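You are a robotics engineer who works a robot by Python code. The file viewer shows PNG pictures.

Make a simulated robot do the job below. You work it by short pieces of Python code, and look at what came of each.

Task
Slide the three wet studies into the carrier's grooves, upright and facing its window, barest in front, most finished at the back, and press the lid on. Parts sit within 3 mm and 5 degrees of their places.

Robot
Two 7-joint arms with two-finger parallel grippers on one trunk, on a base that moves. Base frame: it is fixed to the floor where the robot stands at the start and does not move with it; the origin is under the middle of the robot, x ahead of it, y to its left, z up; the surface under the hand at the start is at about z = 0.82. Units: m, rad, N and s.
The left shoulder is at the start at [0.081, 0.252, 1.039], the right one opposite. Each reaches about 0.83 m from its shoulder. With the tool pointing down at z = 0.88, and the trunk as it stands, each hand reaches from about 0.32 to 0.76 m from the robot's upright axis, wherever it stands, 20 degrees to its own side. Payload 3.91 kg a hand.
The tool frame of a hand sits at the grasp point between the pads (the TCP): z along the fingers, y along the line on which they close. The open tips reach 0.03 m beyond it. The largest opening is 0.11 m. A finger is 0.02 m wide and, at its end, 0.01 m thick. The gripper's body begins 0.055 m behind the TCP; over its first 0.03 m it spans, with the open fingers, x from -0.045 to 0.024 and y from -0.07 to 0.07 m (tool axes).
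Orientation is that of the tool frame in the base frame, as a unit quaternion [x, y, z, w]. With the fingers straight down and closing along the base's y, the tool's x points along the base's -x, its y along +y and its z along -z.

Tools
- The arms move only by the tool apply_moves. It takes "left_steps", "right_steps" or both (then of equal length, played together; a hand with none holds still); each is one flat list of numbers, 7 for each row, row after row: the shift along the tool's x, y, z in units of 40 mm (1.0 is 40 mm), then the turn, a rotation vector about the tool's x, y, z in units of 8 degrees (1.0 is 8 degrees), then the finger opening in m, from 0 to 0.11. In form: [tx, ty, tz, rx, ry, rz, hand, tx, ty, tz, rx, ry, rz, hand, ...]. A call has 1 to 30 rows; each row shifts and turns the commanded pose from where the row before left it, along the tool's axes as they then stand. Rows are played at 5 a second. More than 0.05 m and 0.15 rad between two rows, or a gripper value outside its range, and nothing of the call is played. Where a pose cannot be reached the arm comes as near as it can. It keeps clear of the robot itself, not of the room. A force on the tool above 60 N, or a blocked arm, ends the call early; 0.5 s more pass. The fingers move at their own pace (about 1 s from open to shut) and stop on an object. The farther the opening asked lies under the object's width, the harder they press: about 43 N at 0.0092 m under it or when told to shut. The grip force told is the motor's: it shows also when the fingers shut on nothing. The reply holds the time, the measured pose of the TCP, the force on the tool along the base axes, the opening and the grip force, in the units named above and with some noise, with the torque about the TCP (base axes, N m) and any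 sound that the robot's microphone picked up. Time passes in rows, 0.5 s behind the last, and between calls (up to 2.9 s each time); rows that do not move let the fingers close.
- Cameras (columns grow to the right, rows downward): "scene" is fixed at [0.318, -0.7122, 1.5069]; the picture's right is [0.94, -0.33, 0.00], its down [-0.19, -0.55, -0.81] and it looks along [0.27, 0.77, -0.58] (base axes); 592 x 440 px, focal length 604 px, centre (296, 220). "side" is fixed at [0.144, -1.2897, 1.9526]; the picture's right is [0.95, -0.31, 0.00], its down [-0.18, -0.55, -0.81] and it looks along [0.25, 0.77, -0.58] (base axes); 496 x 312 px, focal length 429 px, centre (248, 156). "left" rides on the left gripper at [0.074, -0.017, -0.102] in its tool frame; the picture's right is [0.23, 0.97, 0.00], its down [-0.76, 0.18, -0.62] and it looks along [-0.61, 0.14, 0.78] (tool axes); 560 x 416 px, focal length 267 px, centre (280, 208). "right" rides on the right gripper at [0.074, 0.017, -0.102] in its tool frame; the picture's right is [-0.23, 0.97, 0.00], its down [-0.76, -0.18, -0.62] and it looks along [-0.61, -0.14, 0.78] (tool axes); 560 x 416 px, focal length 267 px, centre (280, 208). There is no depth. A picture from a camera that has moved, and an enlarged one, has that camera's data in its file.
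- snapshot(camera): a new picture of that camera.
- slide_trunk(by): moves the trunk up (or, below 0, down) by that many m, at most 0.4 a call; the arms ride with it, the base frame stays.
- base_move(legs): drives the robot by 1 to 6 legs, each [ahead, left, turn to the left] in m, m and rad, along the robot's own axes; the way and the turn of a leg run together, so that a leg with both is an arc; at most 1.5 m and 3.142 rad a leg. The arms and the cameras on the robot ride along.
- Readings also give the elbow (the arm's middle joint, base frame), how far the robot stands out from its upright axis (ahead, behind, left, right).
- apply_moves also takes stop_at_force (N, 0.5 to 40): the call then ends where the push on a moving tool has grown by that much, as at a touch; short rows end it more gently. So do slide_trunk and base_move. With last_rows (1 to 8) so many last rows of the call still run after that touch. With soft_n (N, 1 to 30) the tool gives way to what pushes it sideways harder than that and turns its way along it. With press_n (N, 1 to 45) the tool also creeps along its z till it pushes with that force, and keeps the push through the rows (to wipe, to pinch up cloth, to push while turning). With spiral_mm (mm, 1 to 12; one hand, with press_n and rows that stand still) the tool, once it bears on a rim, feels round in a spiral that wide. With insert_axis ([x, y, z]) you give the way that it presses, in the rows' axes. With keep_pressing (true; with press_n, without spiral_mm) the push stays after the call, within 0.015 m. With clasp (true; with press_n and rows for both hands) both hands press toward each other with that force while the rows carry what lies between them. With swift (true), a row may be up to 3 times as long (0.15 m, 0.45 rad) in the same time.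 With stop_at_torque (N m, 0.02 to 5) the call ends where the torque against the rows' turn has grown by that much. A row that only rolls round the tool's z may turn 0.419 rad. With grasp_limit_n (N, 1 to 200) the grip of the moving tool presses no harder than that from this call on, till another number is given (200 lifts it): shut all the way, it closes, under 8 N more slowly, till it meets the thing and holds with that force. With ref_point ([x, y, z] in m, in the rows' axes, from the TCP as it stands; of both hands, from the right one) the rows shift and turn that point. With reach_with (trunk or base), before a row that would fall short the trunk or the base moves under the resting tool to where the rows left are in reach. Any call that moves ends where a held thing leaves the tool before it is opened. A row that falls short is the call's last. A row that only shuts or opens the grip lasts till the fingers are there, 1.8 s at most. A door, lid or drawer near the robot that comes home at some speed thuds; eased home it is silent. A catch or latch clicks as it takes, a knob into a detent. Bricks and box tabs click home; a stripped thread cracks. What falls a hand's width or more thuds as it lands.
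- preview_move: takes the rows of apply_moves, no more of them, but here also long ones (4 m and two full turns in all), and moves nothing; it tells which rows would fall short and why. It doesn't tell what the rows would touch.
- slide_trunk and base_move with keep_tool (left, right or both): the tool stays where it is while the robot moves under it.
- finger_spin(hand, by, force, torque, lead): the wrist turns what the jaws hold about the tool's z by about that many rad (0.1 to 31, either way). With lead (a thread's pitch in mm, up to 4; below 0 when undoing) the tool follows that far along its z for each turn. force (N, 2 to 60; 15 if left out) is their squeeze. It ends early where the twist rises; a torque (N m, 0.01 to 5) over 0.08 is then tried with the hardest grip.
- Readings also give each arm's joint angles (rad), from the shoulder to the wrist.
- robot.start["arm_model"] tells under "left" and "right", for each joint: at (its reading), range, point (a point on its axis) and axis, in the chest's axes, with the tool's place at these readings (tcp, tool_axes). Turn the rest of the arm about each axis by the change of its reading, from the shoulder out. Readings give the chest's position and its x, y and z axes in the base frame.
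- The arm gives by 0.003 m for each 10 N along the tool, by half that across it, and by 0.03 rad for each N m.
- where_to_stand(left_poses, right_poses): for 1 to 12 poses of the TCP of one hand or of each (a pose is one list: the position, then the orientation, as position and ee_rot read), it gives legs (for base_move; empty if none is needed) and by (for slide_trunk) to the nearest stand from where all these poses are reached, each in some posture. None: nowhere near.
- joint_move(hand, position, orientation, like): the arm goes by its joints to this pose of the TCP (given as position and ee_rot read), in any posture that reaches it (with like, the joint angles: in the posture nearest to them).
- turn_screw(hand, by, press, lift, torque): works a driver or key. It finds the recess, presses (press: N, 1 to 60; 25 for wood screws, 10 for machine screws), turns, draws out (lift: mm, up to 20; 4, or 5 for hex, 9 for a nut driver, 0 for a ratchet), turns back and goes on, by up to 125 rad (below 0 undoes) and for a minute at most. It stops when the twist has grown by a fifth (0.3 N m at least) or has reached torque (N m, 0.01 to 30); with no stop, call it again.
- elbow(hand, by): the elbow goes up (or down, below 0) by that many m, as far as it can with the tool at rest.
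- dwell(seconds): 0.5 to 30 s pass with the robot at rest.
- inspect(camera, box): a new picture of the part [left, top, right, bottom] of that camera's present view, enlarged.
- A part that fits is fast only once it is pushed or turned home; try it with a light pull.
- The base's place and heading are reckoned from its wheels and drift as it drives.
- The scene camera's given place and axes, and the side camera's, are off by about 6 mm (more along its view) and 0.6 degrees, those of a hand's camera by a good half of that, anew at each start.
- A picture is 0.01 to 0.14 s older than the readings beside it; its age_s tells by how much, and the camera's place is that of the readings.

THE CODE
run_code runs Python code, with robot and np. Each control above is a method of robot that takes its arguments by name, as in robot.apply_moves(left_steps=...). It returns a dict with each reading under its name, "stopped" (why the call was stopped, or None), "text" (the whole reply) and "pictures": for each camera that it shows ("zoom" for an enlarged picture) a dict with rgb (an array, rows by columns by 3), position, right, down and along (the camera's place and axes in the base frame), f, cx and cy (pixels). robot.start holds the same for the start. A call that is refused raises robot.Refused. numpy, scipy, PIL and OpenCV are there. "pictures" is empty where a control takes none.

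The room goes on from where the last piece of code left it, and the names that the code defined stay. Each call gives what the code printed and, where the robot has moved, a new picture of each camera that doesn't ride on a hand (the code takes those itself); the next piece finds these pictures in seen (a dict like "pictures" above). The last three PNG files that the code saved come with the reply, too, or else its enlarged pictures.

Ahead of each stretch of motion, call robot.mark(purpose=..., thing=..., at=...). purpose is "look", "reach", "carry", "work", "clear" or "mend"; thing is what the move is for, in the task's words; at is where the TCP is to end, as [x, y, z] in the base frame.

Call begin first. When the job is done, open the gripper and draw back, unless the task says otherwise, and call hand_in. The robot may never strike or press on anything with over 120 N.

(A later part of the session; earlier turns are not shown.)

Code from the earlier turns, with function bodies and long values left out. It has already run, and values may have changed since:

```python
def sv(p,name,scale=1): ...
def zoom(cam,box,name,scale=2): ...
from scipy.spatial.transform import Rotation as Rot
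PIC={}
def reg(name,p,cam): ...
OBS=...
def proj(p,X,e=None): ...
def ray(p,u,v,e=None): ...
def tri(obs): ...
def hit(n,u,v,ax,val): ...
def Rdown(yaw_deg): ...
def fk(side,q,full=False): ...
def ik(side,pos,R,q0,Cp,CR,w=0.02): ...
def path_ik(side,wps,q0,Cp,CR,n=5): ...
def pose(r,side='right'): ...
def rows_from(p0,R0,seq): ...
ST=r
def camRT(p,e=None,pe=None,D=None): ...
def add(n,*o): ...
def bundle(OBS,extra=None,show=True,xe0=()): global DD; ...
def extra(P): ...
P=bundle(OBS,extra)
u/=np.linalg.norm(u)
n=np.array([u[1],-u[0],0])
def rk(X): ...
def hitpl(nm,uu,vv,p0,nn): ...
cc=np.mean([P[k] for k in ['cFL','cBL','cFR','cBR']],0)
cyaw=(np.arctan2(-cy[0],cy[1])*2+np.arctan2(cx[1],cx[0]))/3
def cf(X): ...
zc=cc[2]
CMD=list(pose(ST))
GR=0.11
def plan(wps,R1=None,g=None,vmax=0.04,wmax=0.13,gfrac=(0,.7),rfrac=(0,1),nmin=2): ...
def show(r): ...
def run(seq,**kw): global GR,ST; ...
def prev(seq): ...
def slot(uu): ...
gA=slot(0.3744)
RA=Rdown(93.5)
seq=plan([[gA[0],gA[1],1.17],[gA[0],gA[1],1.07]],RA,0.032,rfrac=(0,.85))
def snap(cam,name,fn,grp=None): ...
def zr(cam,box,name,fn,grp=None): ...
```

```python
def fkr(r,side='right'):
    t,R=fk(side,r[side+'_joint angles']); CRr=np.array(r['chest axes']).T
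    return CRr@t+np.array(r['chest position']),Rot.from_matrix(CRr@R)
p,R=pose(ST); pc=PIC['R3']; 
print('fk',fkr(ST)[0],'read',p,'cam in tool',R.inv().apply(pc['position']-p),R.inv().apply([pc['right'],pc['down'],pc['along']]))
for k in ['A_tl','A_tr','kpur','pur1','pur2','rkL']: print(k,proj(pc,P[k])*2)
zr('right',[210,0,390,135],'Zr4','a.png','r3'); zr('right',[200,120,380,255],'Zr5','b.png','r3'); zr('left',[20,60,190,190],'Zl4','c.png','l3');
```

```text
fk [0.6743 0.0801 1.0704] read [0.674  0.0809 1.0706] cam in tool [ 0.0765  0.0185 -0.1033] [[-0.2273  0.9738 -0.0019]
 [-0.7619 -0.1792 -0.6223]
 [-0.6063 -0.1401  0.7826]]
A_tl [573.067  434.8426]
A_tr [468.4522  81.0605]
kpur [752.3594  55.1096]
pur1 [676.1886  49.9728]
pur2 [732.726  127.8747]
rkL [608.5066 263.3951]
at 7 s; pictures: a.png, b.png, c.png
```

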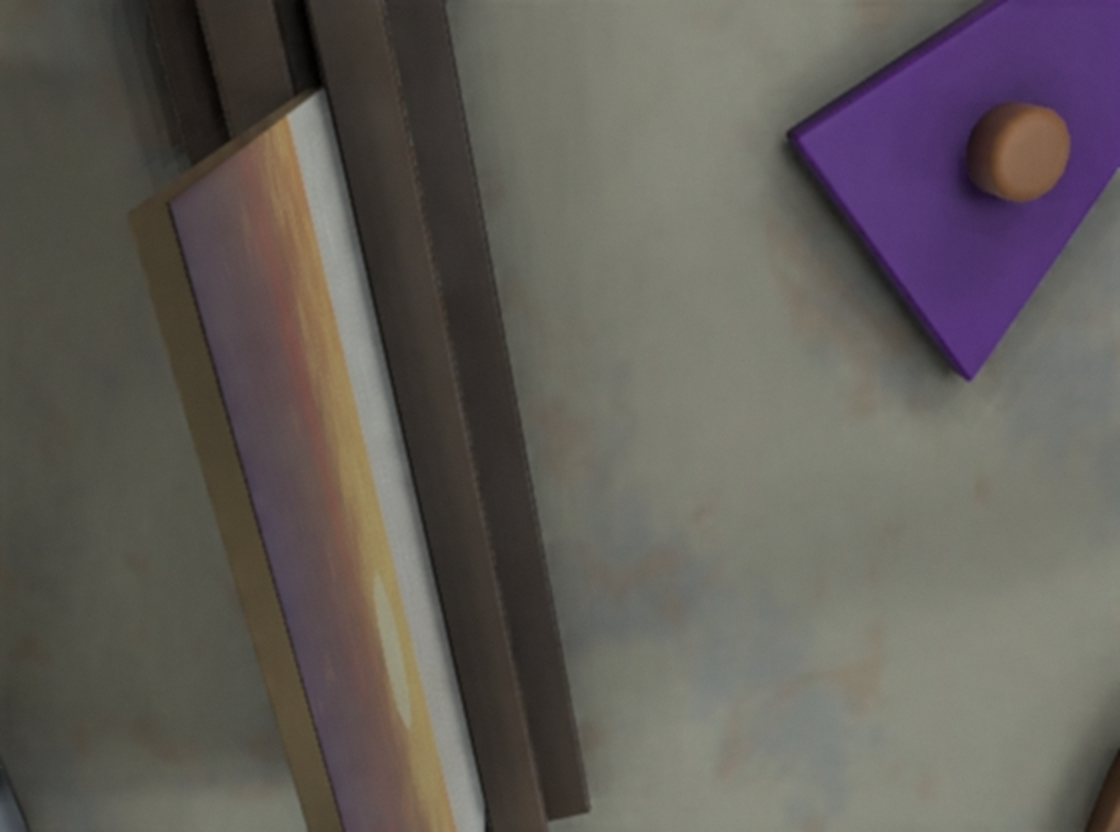

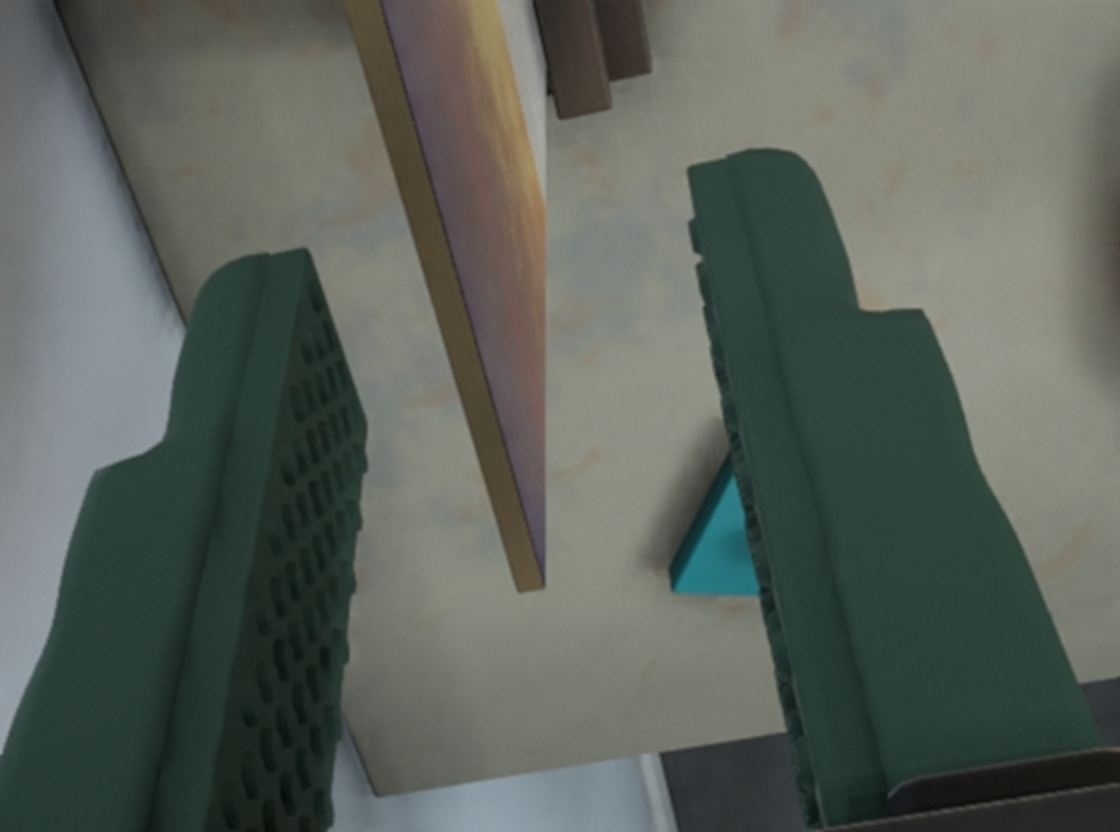

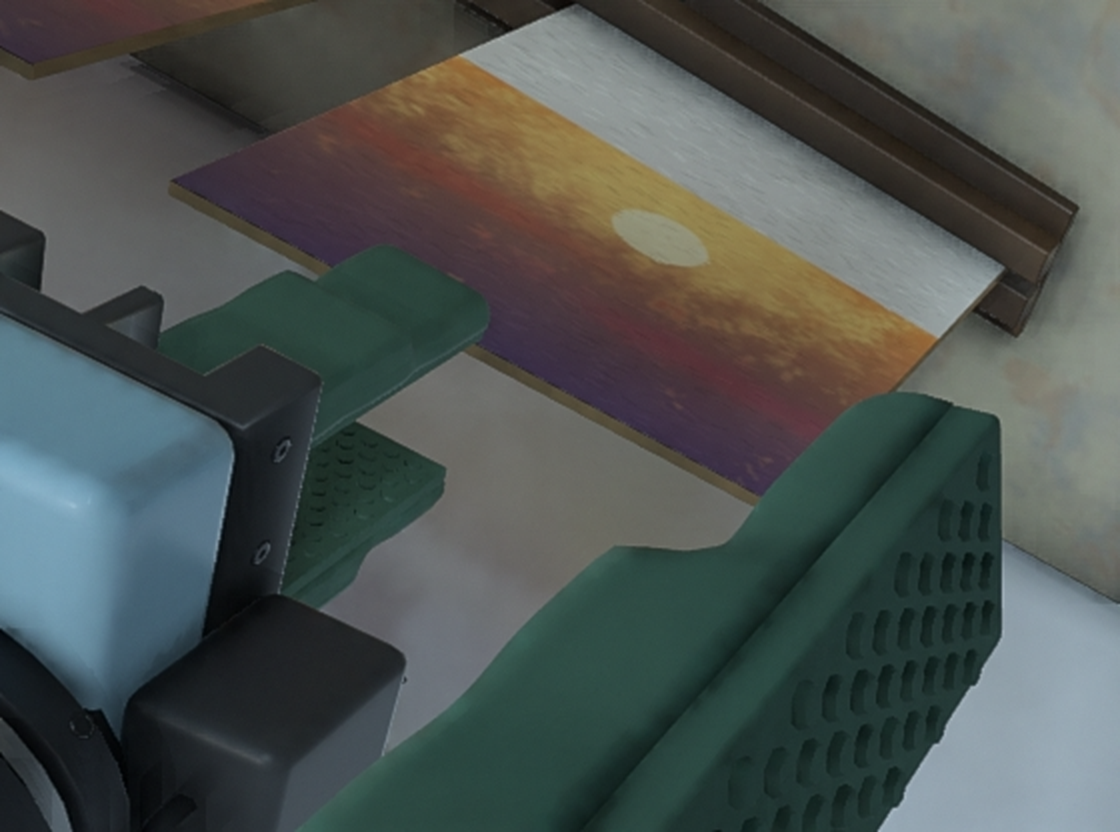

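```python
add('A_tl',('Zr5',544,588)); add('A_tr',('Zr4',169,204),('Zl4',171,181)); add('A_sun',('Zr4',393,649),('Zl4',660,237))
add('kpur',('Zr4',1031,152)); add('pur1',('Zr4',791,135)); add('pur2',('Zr4',970,379))
add('rkLt',('Zr4',590,811),('Zs2',343,446),('Zl4',1078,210),('Zl1',1041,253))
add('A_hr',('Zr4',286,117),('Zl4',461,56),('Zs2',559,466),('Zr2',758,536),('Zl1',680,365))
add('A_hl',('Zl4',938,339),('Zs2',410,296),('Zr2',991,563),('Zl1',1017,409))
add('C_tl',('Zl4',32,66))
P=bundle(OBS,extra)
def tool_pt(name,uu,vv,ax,val,TP):
    p,R=TP; t,d=ray(PIC[name],uu/2,vv/2); t=R.inv().apply(t-p); d=R.inv().apply(d); return t+d*(val-t[ax])/d[ax]
TP3=pose(ST)
for uv in [(305,249),(367,425),(688,168)]: print(tool_pt('Zr5',*uv,2,0.03,TP3))
TP0=pose(robot.start)
```

```text
{'scene': array([-0.0024,  0.0033, -0.0017, -0.0115, -0.0058,  0.0046]), 'side': array([-0.003 , -0.0015, -0.0012, -0.0082,  0.0002,  0.0043]), 'left': array([-0.0045, -0.001 ,  0.0012, -0.011 ,  0.0031, -0.0097]), 'right': array([-0.0023,  0.0012, -0.0008,  0.0005,  0.0041,  0.002 ])} [ 0.0003  0.0035 -0.0097] 117.7298048474224
{'l0': array([-0.0002,  0.0003,  0.0002, -0.0007,  0.0004, -0.0018]), 'l1': array([-0.0001,  0.0002, -0.0003, -0.0004, -0.0003,  0.0002]), 'l2': array([ 0.0001, -0.0002, -0.0002,  0.0006,  0.    ,  0.0005]), 'r0': array([ 0.0001, -0.0001,  0.0001,  0.0001, -0.0006,  0.0003]), 'r1': array([ 0.0001, -0.0002, -0.0003,  0.0008,  0.0005, -0.0003]), 'r2': array([-0.0002,  0.0002,  0.0001, -0.0011, -0.0011, -0.0001]), 'l3': array([ 0.0001, -0.0003,  0.0003,  0.0003,  0.    ,  0.0003]), 'r3': array([-0.0001,  0.0002, -0.    ,  0.0001,  0.0015,  0.0002])}
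A_tl [0.6787 0.1395 1.0124] [0.6, 0.3, 0.7, 2.4, 2.0, 1.1, 0.4]
A_tr [0.6859 0.0145 1.0128] [1.1, 0.5, 0.2, 3.1, 0.5, 2.6, 0.8, 1.2]
C_tl [ 0.679  -0.0116  1.0124] [0.9, 0.7, 2.6, 1.6, 2.0, 0.6, 0.6]
C_tr [ 0.6868 -0.136   1.0123] [1.5, 0.8, 0.5, 1.0, 1.7]
B_tl [ 0.6964 -0.1615  1.0123] [0.5, 0.2, 0.8, 1.5, 1.1]
B_tr [ 0.7044 -0.2862  1.0123] [0.1, 0.6, 1.0, 0.7, 0.8]
A_sun [0.6799 0.0767 0.9358] [1.0, 0.7, 1.3, 1.1, 1.8, 0.4, 0.9, 0.3]
C_sun [ 0.6841 -0.0739  0.9353] [1.1, 1.8, 0.4, 3.4, 0.2]
B_sun [ 0.698  -0.2247  0.9348] [2.7, 3.6, 3.8, 0.7]
screw [ 0.6693 -0.0749  0.8366] [0.5, 0.7, 0.8, 1.3, 0.1, 0.3, 0.2, 0.1, 0.6, 1.0, 0.5]
cFL [ 0.4961 -0.3038  0.9871] [0.6, 0.6, 1.0, 0.6, 1.5]
cBL [ 0.5789 -0.2993  0.9873] [0.7, 1.1, 0.4, 0.7, 1.0, 1.3]
cFR [ 0.5034 -0.4423  0.9875] [1.2, 0.7]
cBR [ 0.5868 -0.4381  0.9873] [0.6, 0.6, 1.1, 1.0]
lFL [ 0.4845 -0.1077  0.8719] [0.9, 0.4, 1.1, 2.5, 0.7]
lBL [ 0.5779 -0.099   0.8721] [0.5, 1.1, 1.6, 1.2, 0.4, 1.1, 0.4]
lFR [ 0.4988 -0.2567  0.8717] [1.7, 0.9, 1.5, 1.7, 1.5]
lBR [ 0.5921 -0.2479  0.8721] [0.8, 0.9, 0.4, 1.5, 1.1]
lFRb [ 0.4992 -0.2566  0.8284] [0.5, 1.5, 0.7, 1.8]
lFLb [ 0.4845 -0.1079  0.8285] [1.8, 1.8, 2.7]
kpur [0.57   0.0416 0.8548] [0.4, 1.1, 0.7, 2.6, 1.2, 0.2, 0.7, 0.5, 0.4]
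kred [ 0.5311 -0.0571  0.8551] [1.7, 1.8, 0.7, 3.9, 1.3, 0.5]
kgrn [ 0.4556 -0.0582  0.8548] [3.3, 0.6, 4.0, 0.9, 1.1, 0.3, 1.7]
kyel [ 0.6914 -0.3719  0.8546] [2.1, 1.6, 1.1]
rkR [ 0.6793 -0.2977  0.8283] [1.3, 0.6, 0.7, 1.0, 1.4, 2.0]
rkL [0.6525 0.1482 0.8283] [0.7, 1.3, 0.9, 3.9, 1.3]
hFL [ 0.528  -0.1451  0.8919] [0.4, 0.5]
hFR [ 0.5342 -0.2113  0.8924] [1.5, 3.9]
ftL [ 0.4827 -0.2918  0.8572] [0.5, 0.8, 0.8, 0.5]
kteal [0.6292 0.2788 0.855 ] [0.6, 0.3, 0.7, 1.4, 1.0]
pur1 [0.605  0.0344 0.8376] [1.7, 2.0, 1.0, 1.0, 1.0]
pur2 [0.5743 0.0768 0.8378] [0.9, 0.8, 1.2, 0.1, 0.3]
rkLt [0.6519 0.1479 0.8344] [0.8, 1.0, 1.5, 4.1]
A_hr [0.6832 0.0148 0.9077] [0.7, 1.3, 1.1, 3.6, 1.2]
A_hl [0.6762 0.1394 0.9069] [0.8, 0.9, 0.9, 0.6]
[ 0.0095 -0.0167  0.03  ]
[-0.0106 -0.0165  0.03  ]
[0.0094 0.0188 0.03  ]
at 7 s; pictures: none, as the robot has not moved
```

```python
u=(P['rkL']-P['rkR']);u[2]=0;u/=np.linalg.norm(u); n=np.array([u[1],-u[0],0])
def est(r):
    p,R=pose(r); p2,R2_=fkr(r); return (p+p2)/2, Rot.concatenate([R,R2_]).mean()
CMD[0],CMD[1]=est(ST)
gA=slot(rk((P['A_tl']+P['A_tr'])/2)[1])+[0.001,0]; print(gA)
robot.mark(purpose='reach',thing='barest study',at=[float(gA[0]),float(gA[1]),1.0265])
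seq=plan([[gA[0],gA[1],1.052],[gA[0],gA[1],1.0265]],RA,0.022,vmax=0.02,gfrac=(.3,1))
r=run(seq); print(fkr(r)[0])
snap('right','R4','a.png','r4'); zr('left',[20,60,190,190],'Zl5','b.png','l4');
p,R=pose(ST); print('cam in tool',R.inv().apply(PIC['R4']['position']-p))
```

```text
[0.68   0.0768]
t 8.6 stopped None p [0.6811 0.0752 1.0257] cmd-p mm [-1.1  1.6  0.8] rot err deg [ 0.01 -0.32 -0.23] F [0.0, 0.0, -0.2] T [0.0, 0.02, 0.0] w 0.0224 0.1 q [-0.869, 2.512, 1.47, 1.566, 1.765, -1.611, -0.274] elbow [0.5892, -0.2161, 1.1988] chest [0.1426, 0.0426, 1.145] base [0.101, 0.0227, 0.432]
["right joints allow a turn about the tool's z of: [3.316, -2.618]"]
[0.6812 0.0763 1.0268]
cam in tool [ 0.0746  0.0181 -0.1035]
at 9 s; pictures: scene, side, a.png, b.png
```

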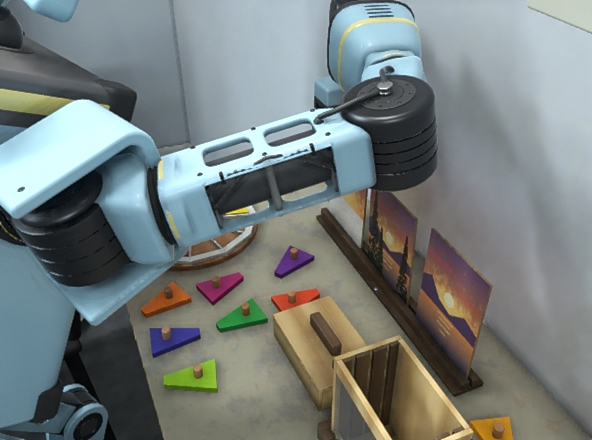

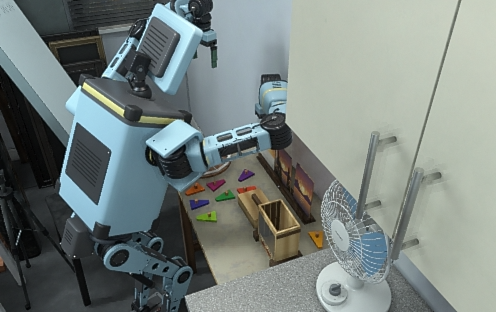

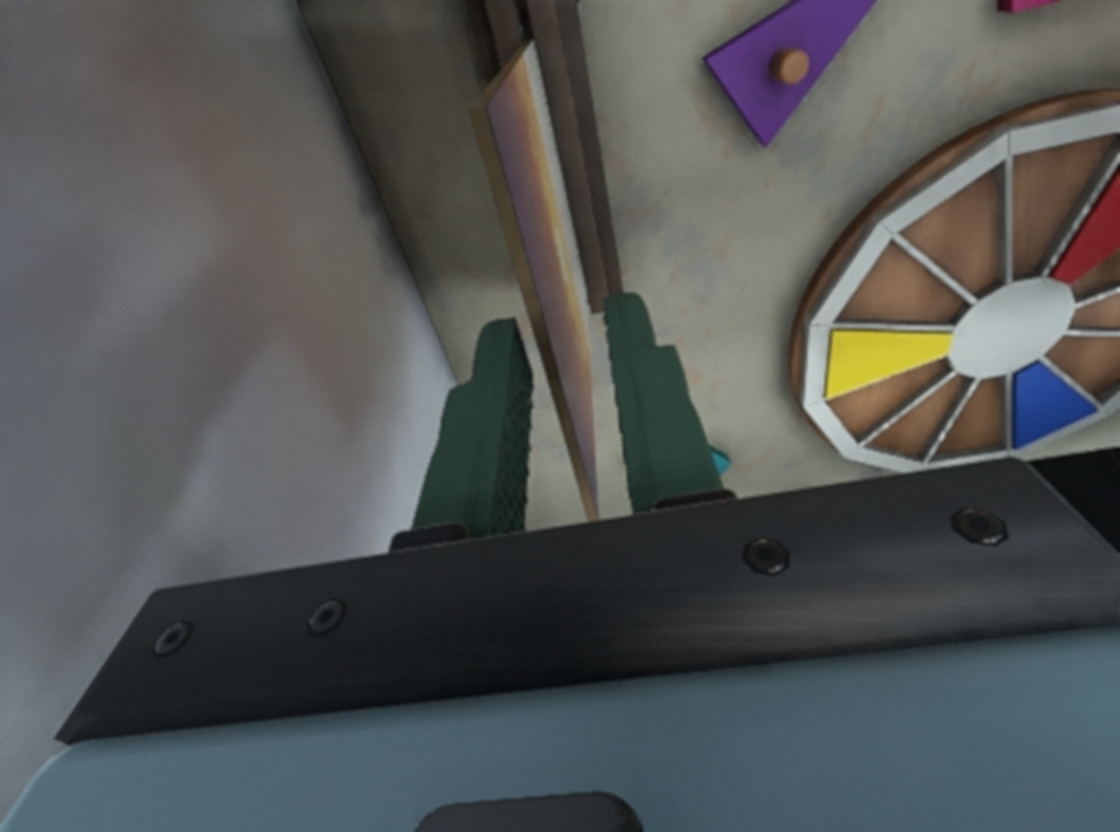

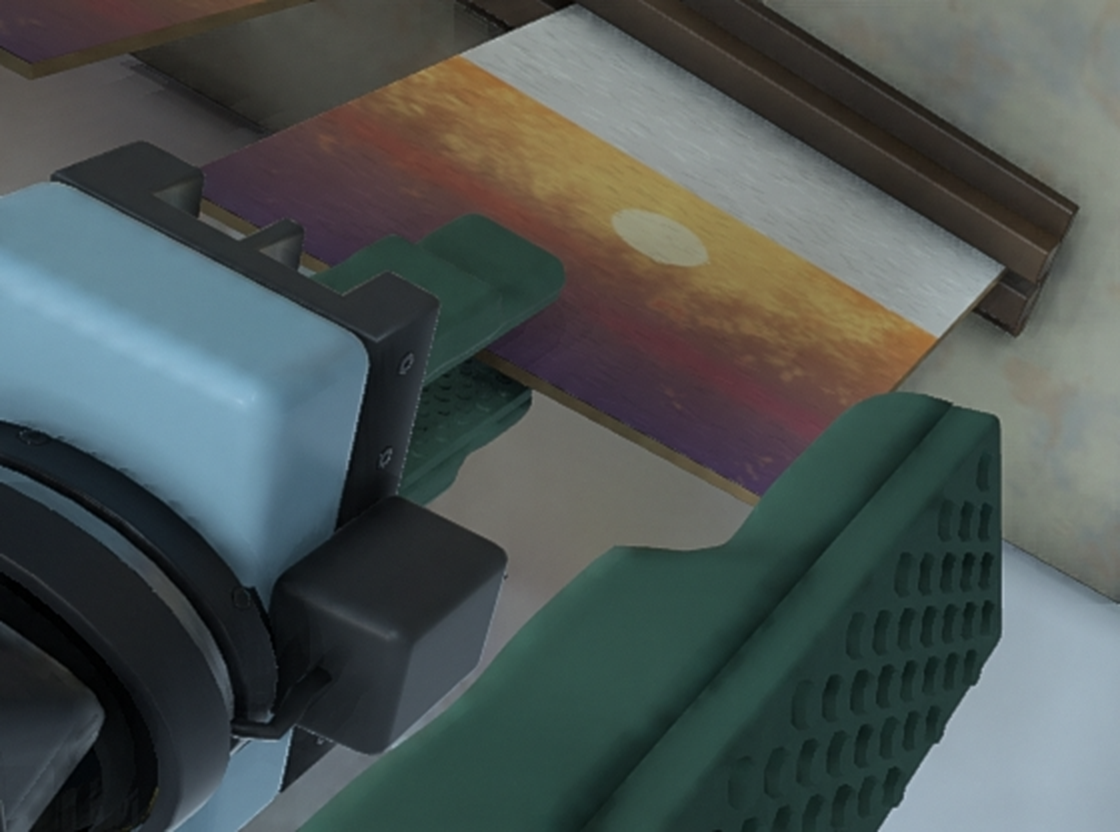

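```python
r=run([(CMD[0].copy(),CMD[1],0.0)])
print(fkr(r)[0])
zr('right',[190,10,430,250],'Zr6','a.png','r5')
if 0.0003<r['right_gripper_width']<0.006:
    robot.mark(purpose='carry',thing='barest study',at=[0.519,-0.372,1.025])
    r=run(plan([CMD[0]+[0,0,0.035]],vmax=0.015))
    print(fkr(r)[0])
    zr('right',[190,10,430,250],'Zr7','b.png','r6'); snap('left','L5','c.png','l5')
```

```text
t 9.1 stopped None p [0.6811 0.0751 1.0255] cmd-p mm [-1.1  1.7  1. ] rot err deg [ 0.01 -0.32 -0.23] F [0.6, 0.6, 0.1] T [0.0, -0.04, 0.01] w 0.0028 43.7 q [-0.869, 2.512, 1.468, 1.566, 1.763, -1.609, -0.272] elbow [0.5892, -0.2161, 1.1988] chest [0.1426, 0.0426, 1.145] base [0.101, 0.0227, 0.432]
['right_mean force: [0.32, 0.13, 0.42]', "right joints allow a turn about the tool's z of: [3.316, -2.618]"]
[0.6817 0.0762 1.0261]
t 10.2 stopped None p [0.6815 0.0754 1.0614] cmd-p mm [-1.5  1.4  0.1] rot err deg [ 0.01 -0.32 -0.31] F [0.5, 0.4, -1.1] T [-0.04, 0.01, -0.02] w 0.0029 42.7 q [-0.808, 2.525, 1.48, 1.532, 1.812, -1.663, -0.29] elbow [0.5839, -0.2132, 1.2173] chest [0.1426, 0.0426, 1.145] base [0.101, 0.0227, 0.432]
["right joints allow a turn about the tool's z of: [3.316, -2.618]"]
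[0.6817 0.0757 1.0617]
at 10 s; pictures: scene, side, a.png, b.png, c.png
```

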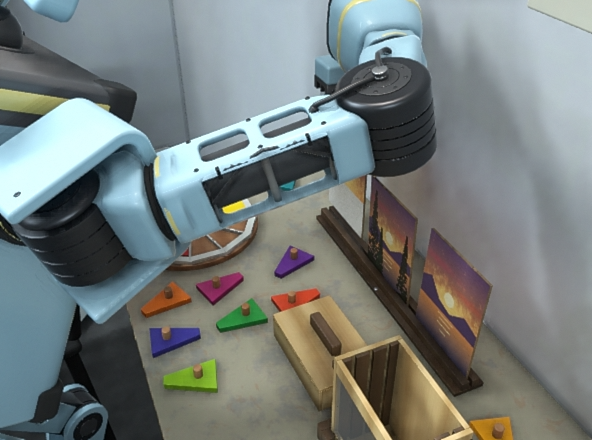

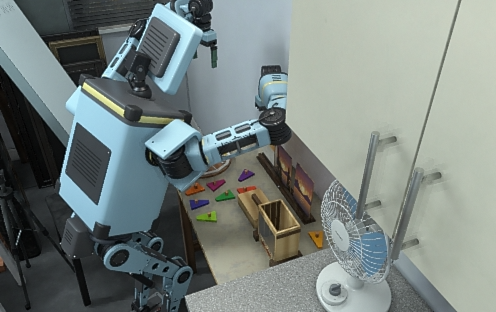

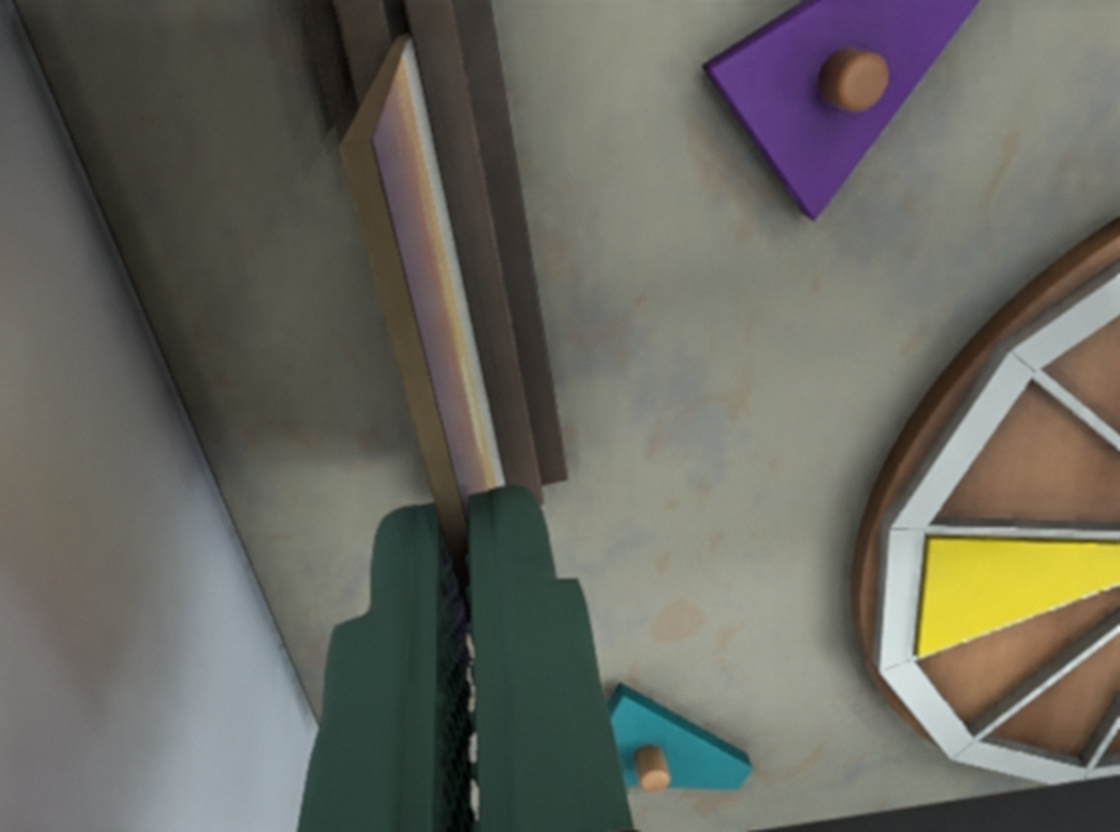

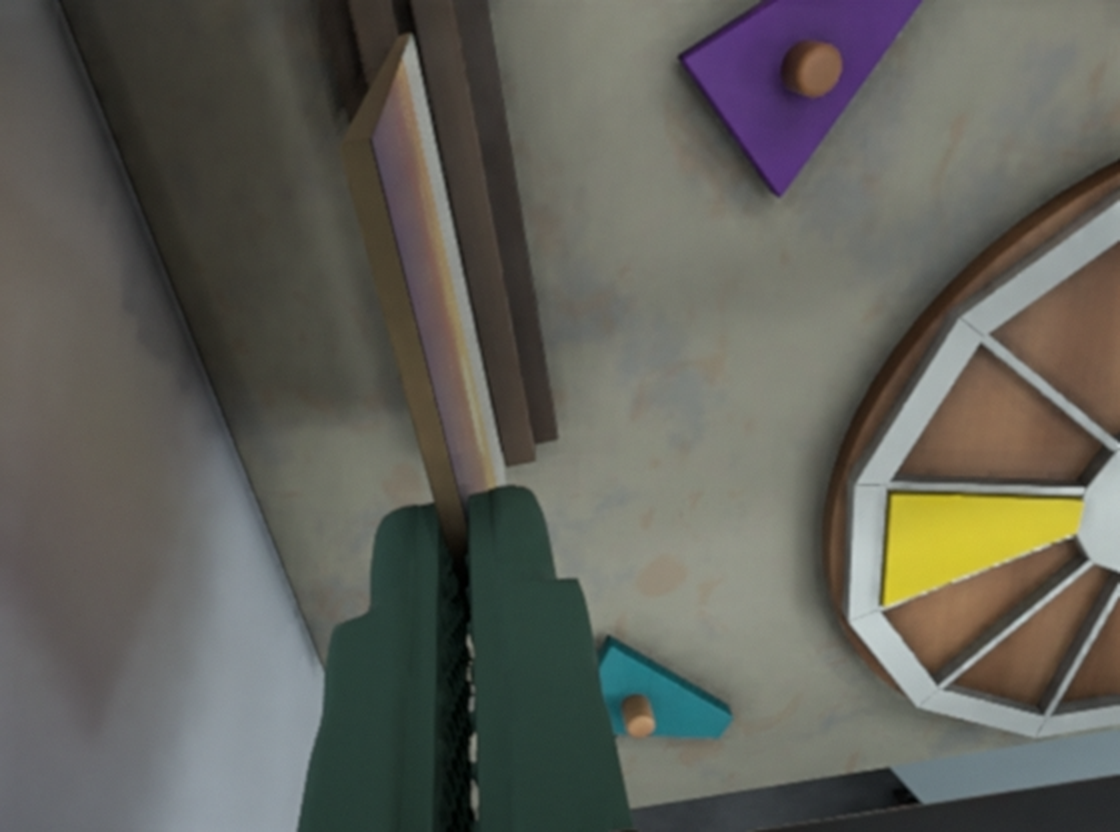

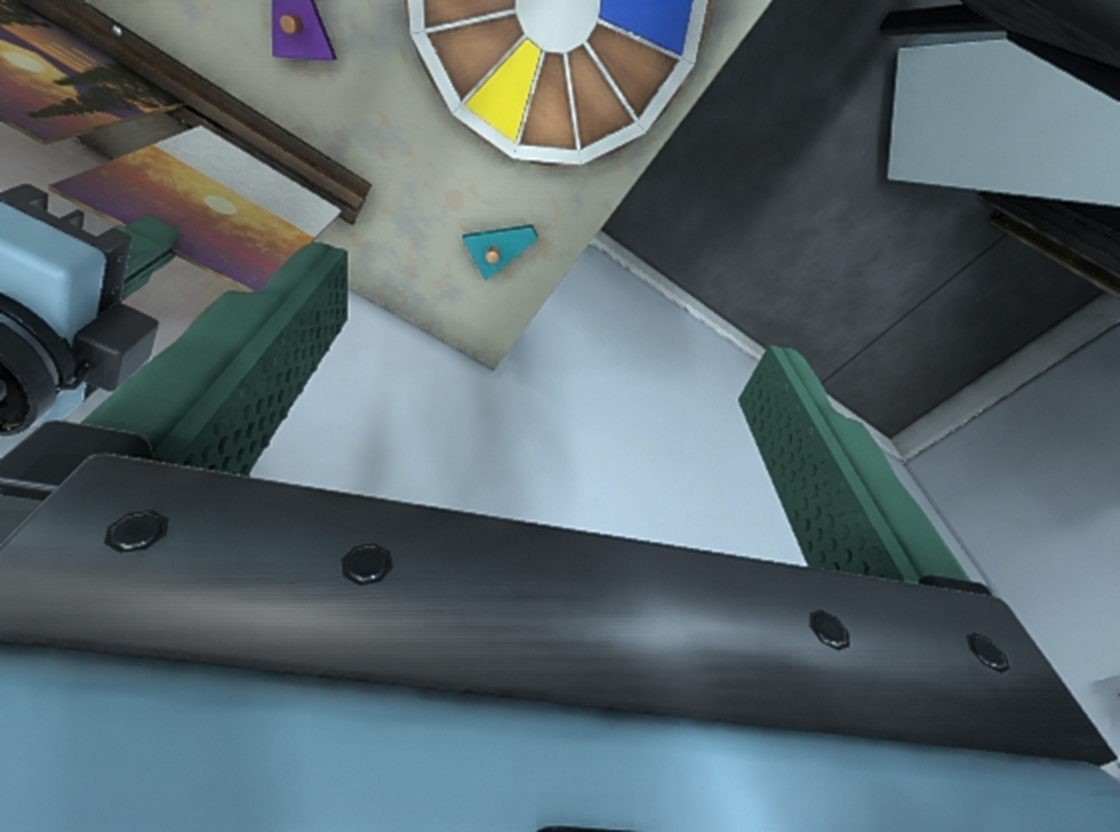

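```python
def carrier():
    global cc,cyaw
    cc=np.mean([P[k] for k in ['cFL','cBL','cFR','cBR']],0)
    cy=P['cFL']+P['cBL']-P['cFR']-P['cBR']; cx=P['cBL']+P['cBR']-P['cFL']-P['cFR']
    cyaw=(np.arctan2(-cy[0],cy[1])*2+np.arctan2(cx[1],cx[0]))/3; print(cc,np.degrees(cyaw))
def cw(x,y,z): return cc+Rot.from_euler('z',cyaw).apply(np.array([x,y,z])/1000)
carrier()
CMD[0],CMD[1]=est(ST)
RC=Rdown(90+np.degrees(cyaw))
tg=cw(-22,0,0)+[0.001,-0.001,0]; tg[2]=1.188
seq=plan([[0.62,0.07,1.12],[0.53,-0.14,1.215],[tg[0],tg[1],1.21],tg],RC,vmax=0.036)
print(np.array([s[0] for s in seq])); prev(seq)
```

```text
[ 0.5413 -0.3709  0.9873] 3.0864936833814887
[[ 0.6752  0.075   1.0676]
 [ 0.6562  0.0728  1.0856]
 [ 0.6324  0.0621  1.1087]
 [ 0.6133  0.0399  1.1278]
 [ 0.5976  0.013   1.1439]
 [ 0.5835 -0.0157  1.1585]
 [ 0.5706 -0.0454  1.1721]
 [ 0.559  -0.0763  1.1841]
 [ 0.5488 -0.1083  1.1942]
 [ 0.5404 -0.1414  1.2022]
 [ 0.5336 -0.1753  1.208 ]
 [ 0.5287 -0.2099  1.2115]
 [ 0.5257 -0.2449  1.2126]
 [ 0.5242 -0.2799  1.2119]
 [ 0.5227 -0.315   1.2103]
 [ 0.5213 -0.3499  1.2071]
 [ 0.5203 -0.3726  1.1967]
 [ 0.5203 -0.3731  1.188 ]]
every row is in reach
at 10 s; pictures: scene, side
```

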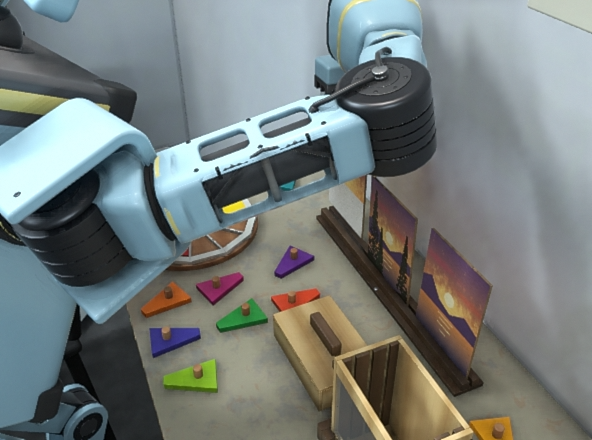

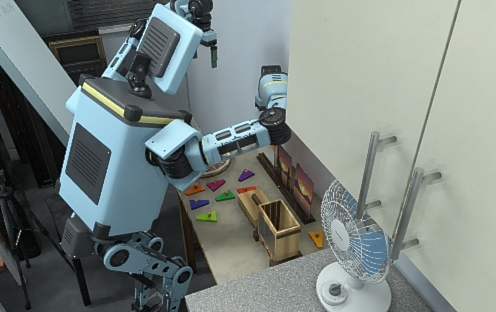

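```python
robot.mark(purpose='carry',thing='barest study',at=[float(tg[0]),float(tg[1]),1.024])
r=run(seq); print(fkr(r)[0])
snap('right','R7','a.png','r7'); zr('scene',[320,300,480,440],'Zs11','b.png'); zr('side',[240,160,320,250],'Zd7','c.png');
```

```text
t 14.6 stopped None p [ 0.52   -0.3762  1.1855] cmd-p mm [0.3 3.1 2.5] rot err deg [-0.08  0.08 -0.15] F [-0.8, -0.3, -1.2] T [0.01, -0.03, -0.01] w 0.0029 42.7 q [1.419, 2.224, -0.517, 1.981, 2.143, -1.871, -1.15] elbow [0.2519, -0.4852, 1.2688] chest [0.1427, 0.0427, 1.1446] base [0.101, 0.0227, 0.432]
["right joints allow a turn about the tool's z of: [4.363, -1.92]"]
[ 0.5203 -0.3753  1.1847]
at 15 s; pictures: scene, side, a.png, b.png, c.png
```

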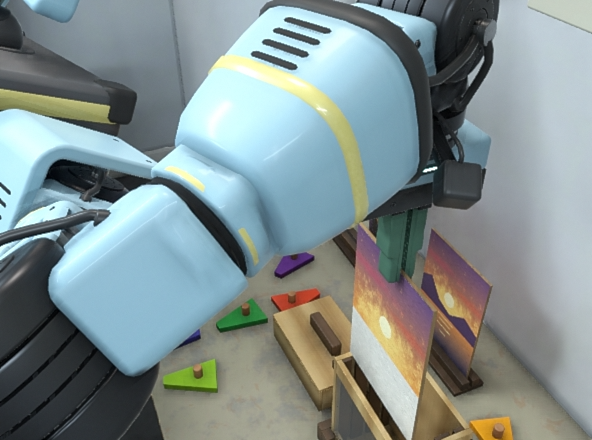

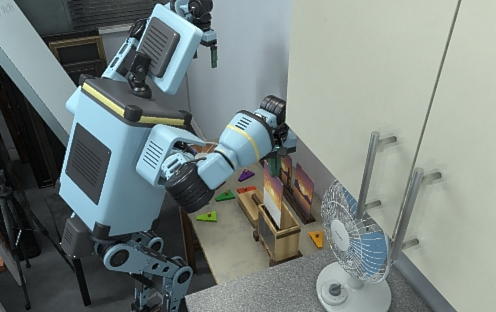

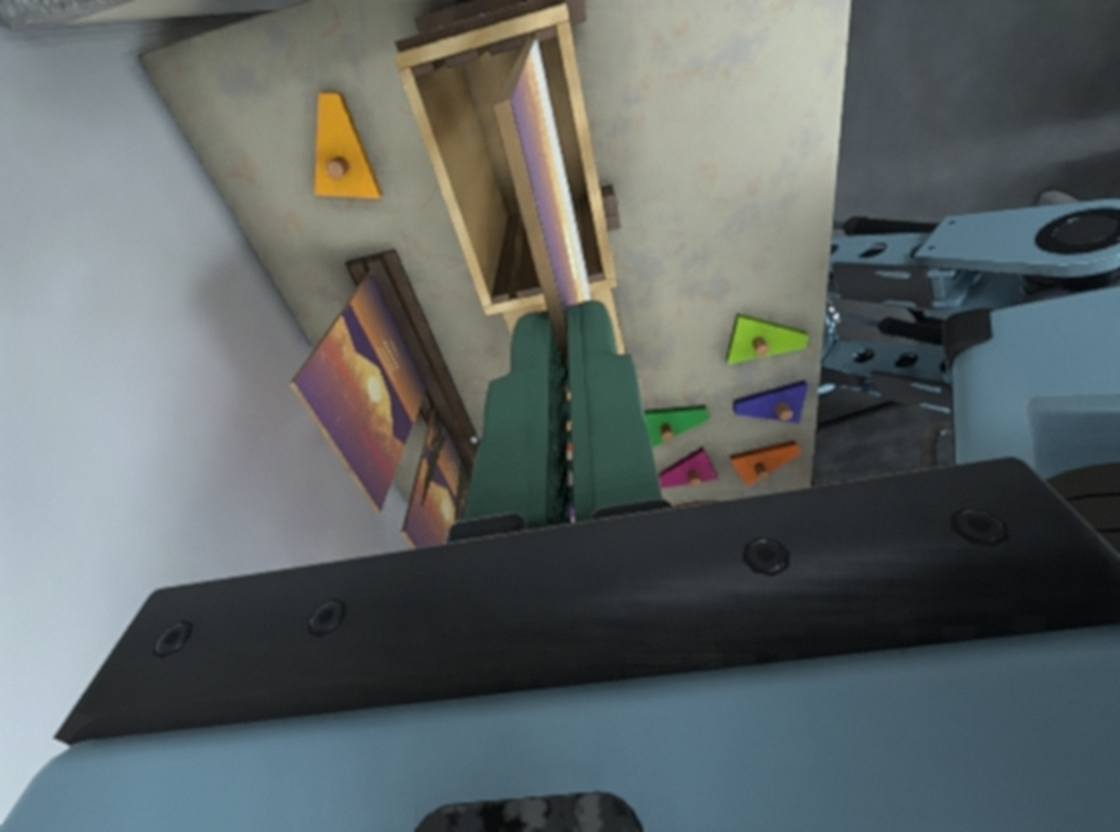

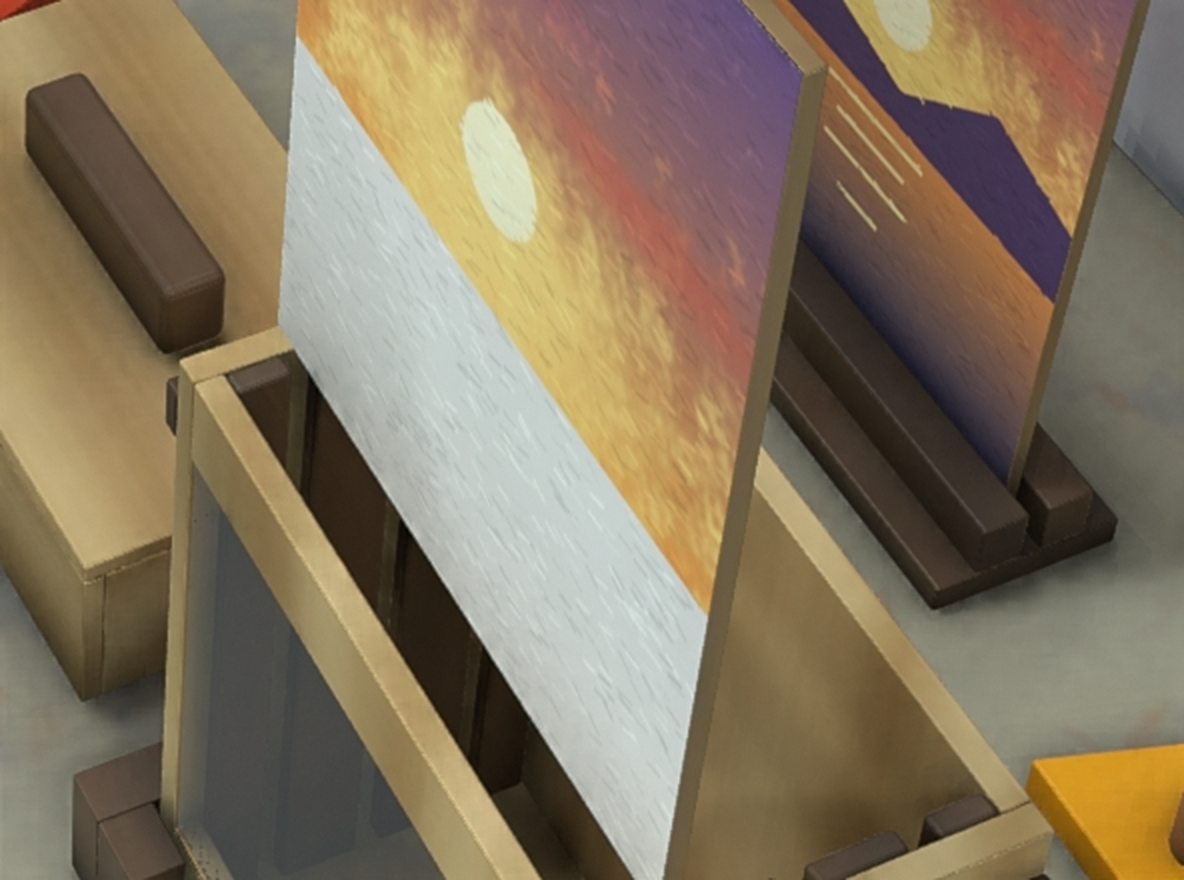

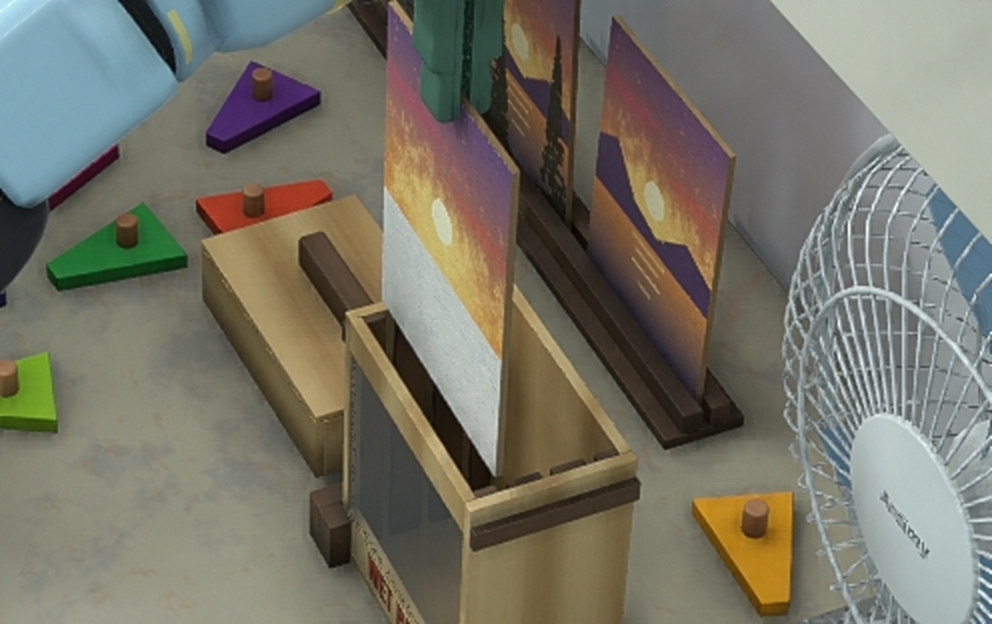

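```python
zr('right',[190,0,300,70],'Zr8','a.png','r7'); zr('right',[225,105,325,175],'Zr9','b.png','r7'); zr('scene',[325,210,455,330],'Zs12','c.png');
```

```text
at 15 s; pictures: a.png, b.png, c.png
```

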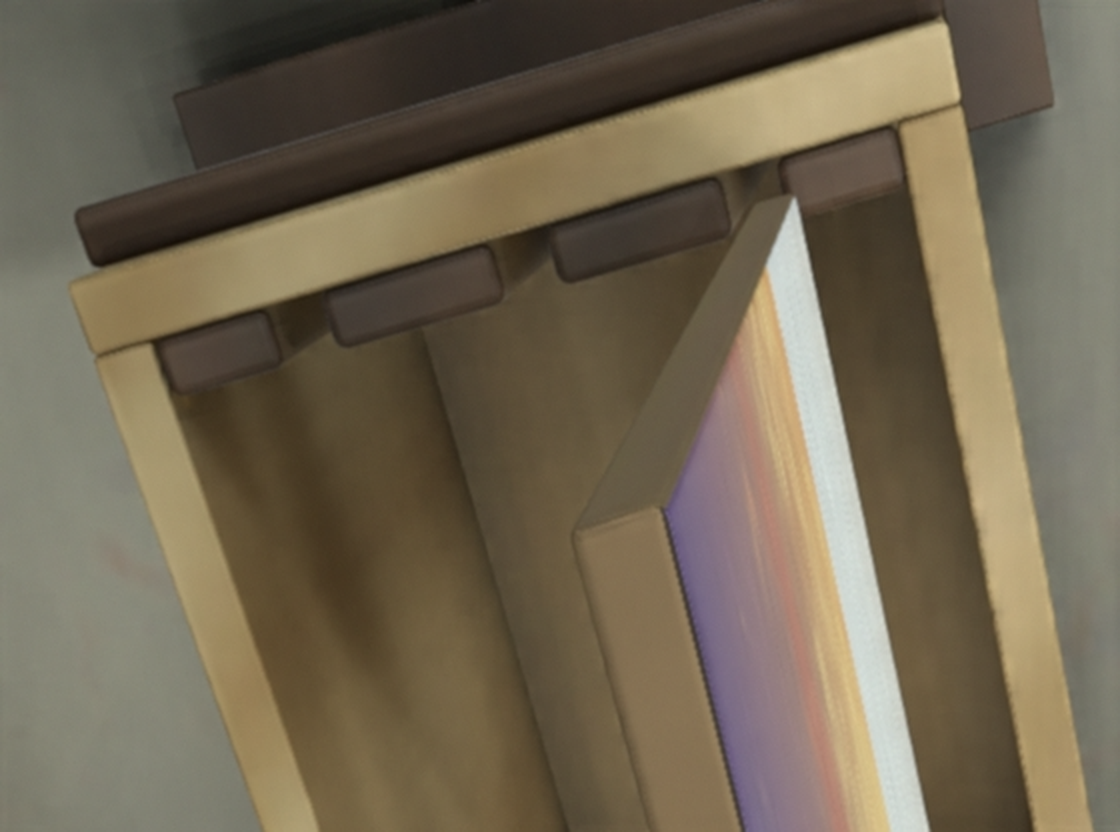

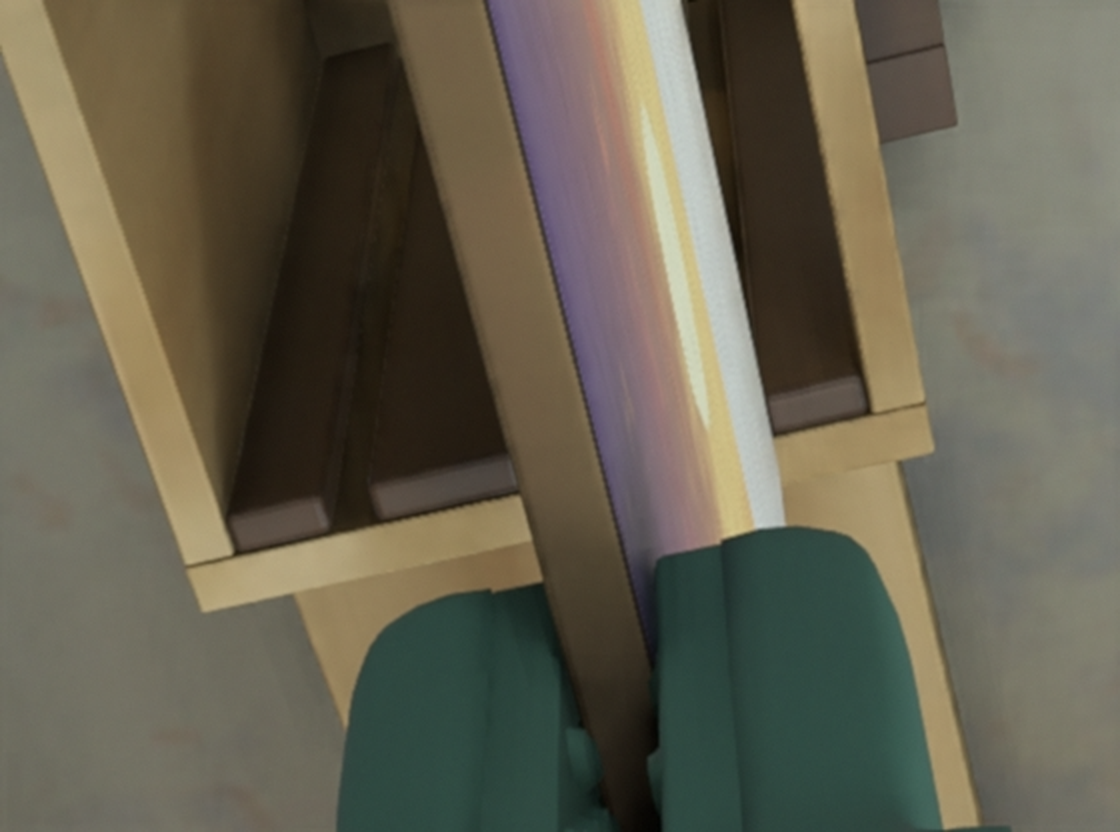

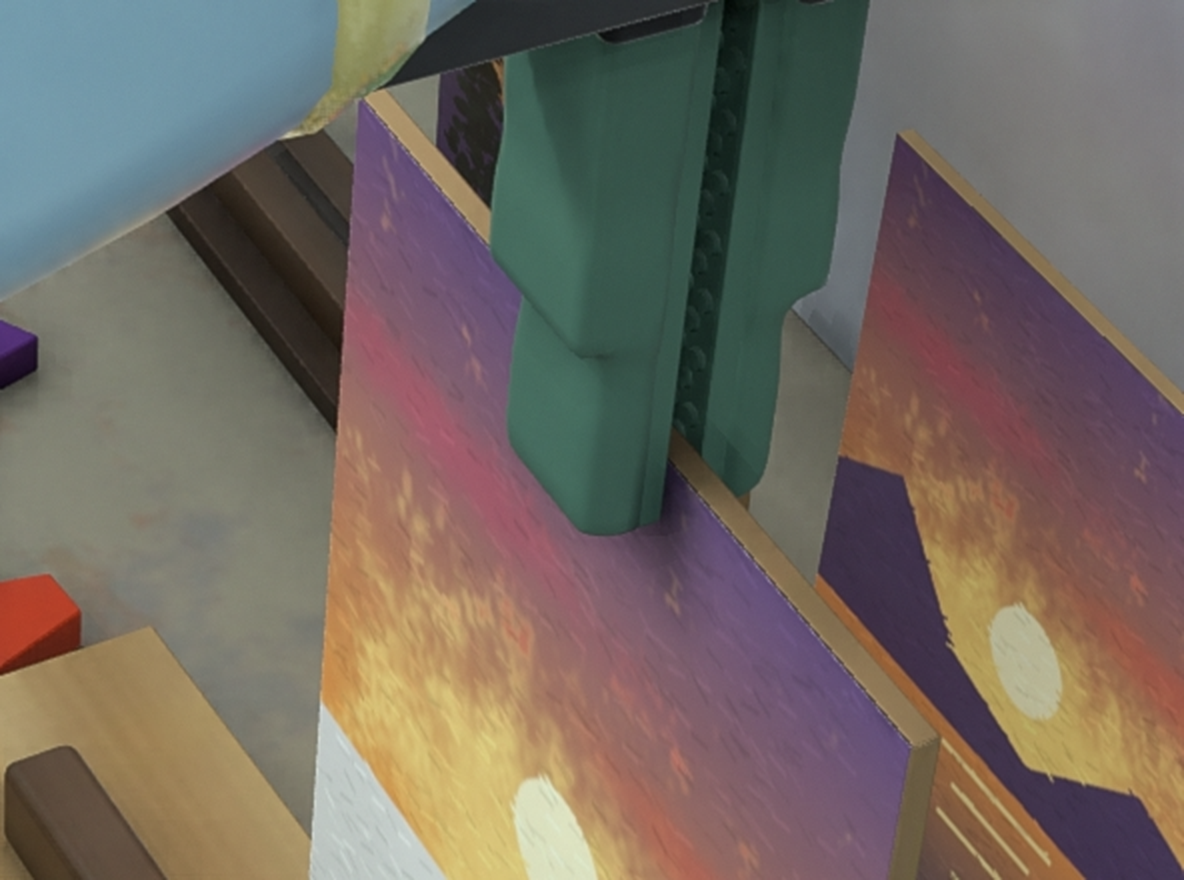

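```python
zr('scene',[328,330,408,390],'Zs13','a.png'); zr('side',[250,195,310,245],'Zd8','b.png'); zr('right',[130,30,260,270],'Zr10','c.png','r7');
```

```text
at 15 s; pictures: a.png, b.png, c.png
```

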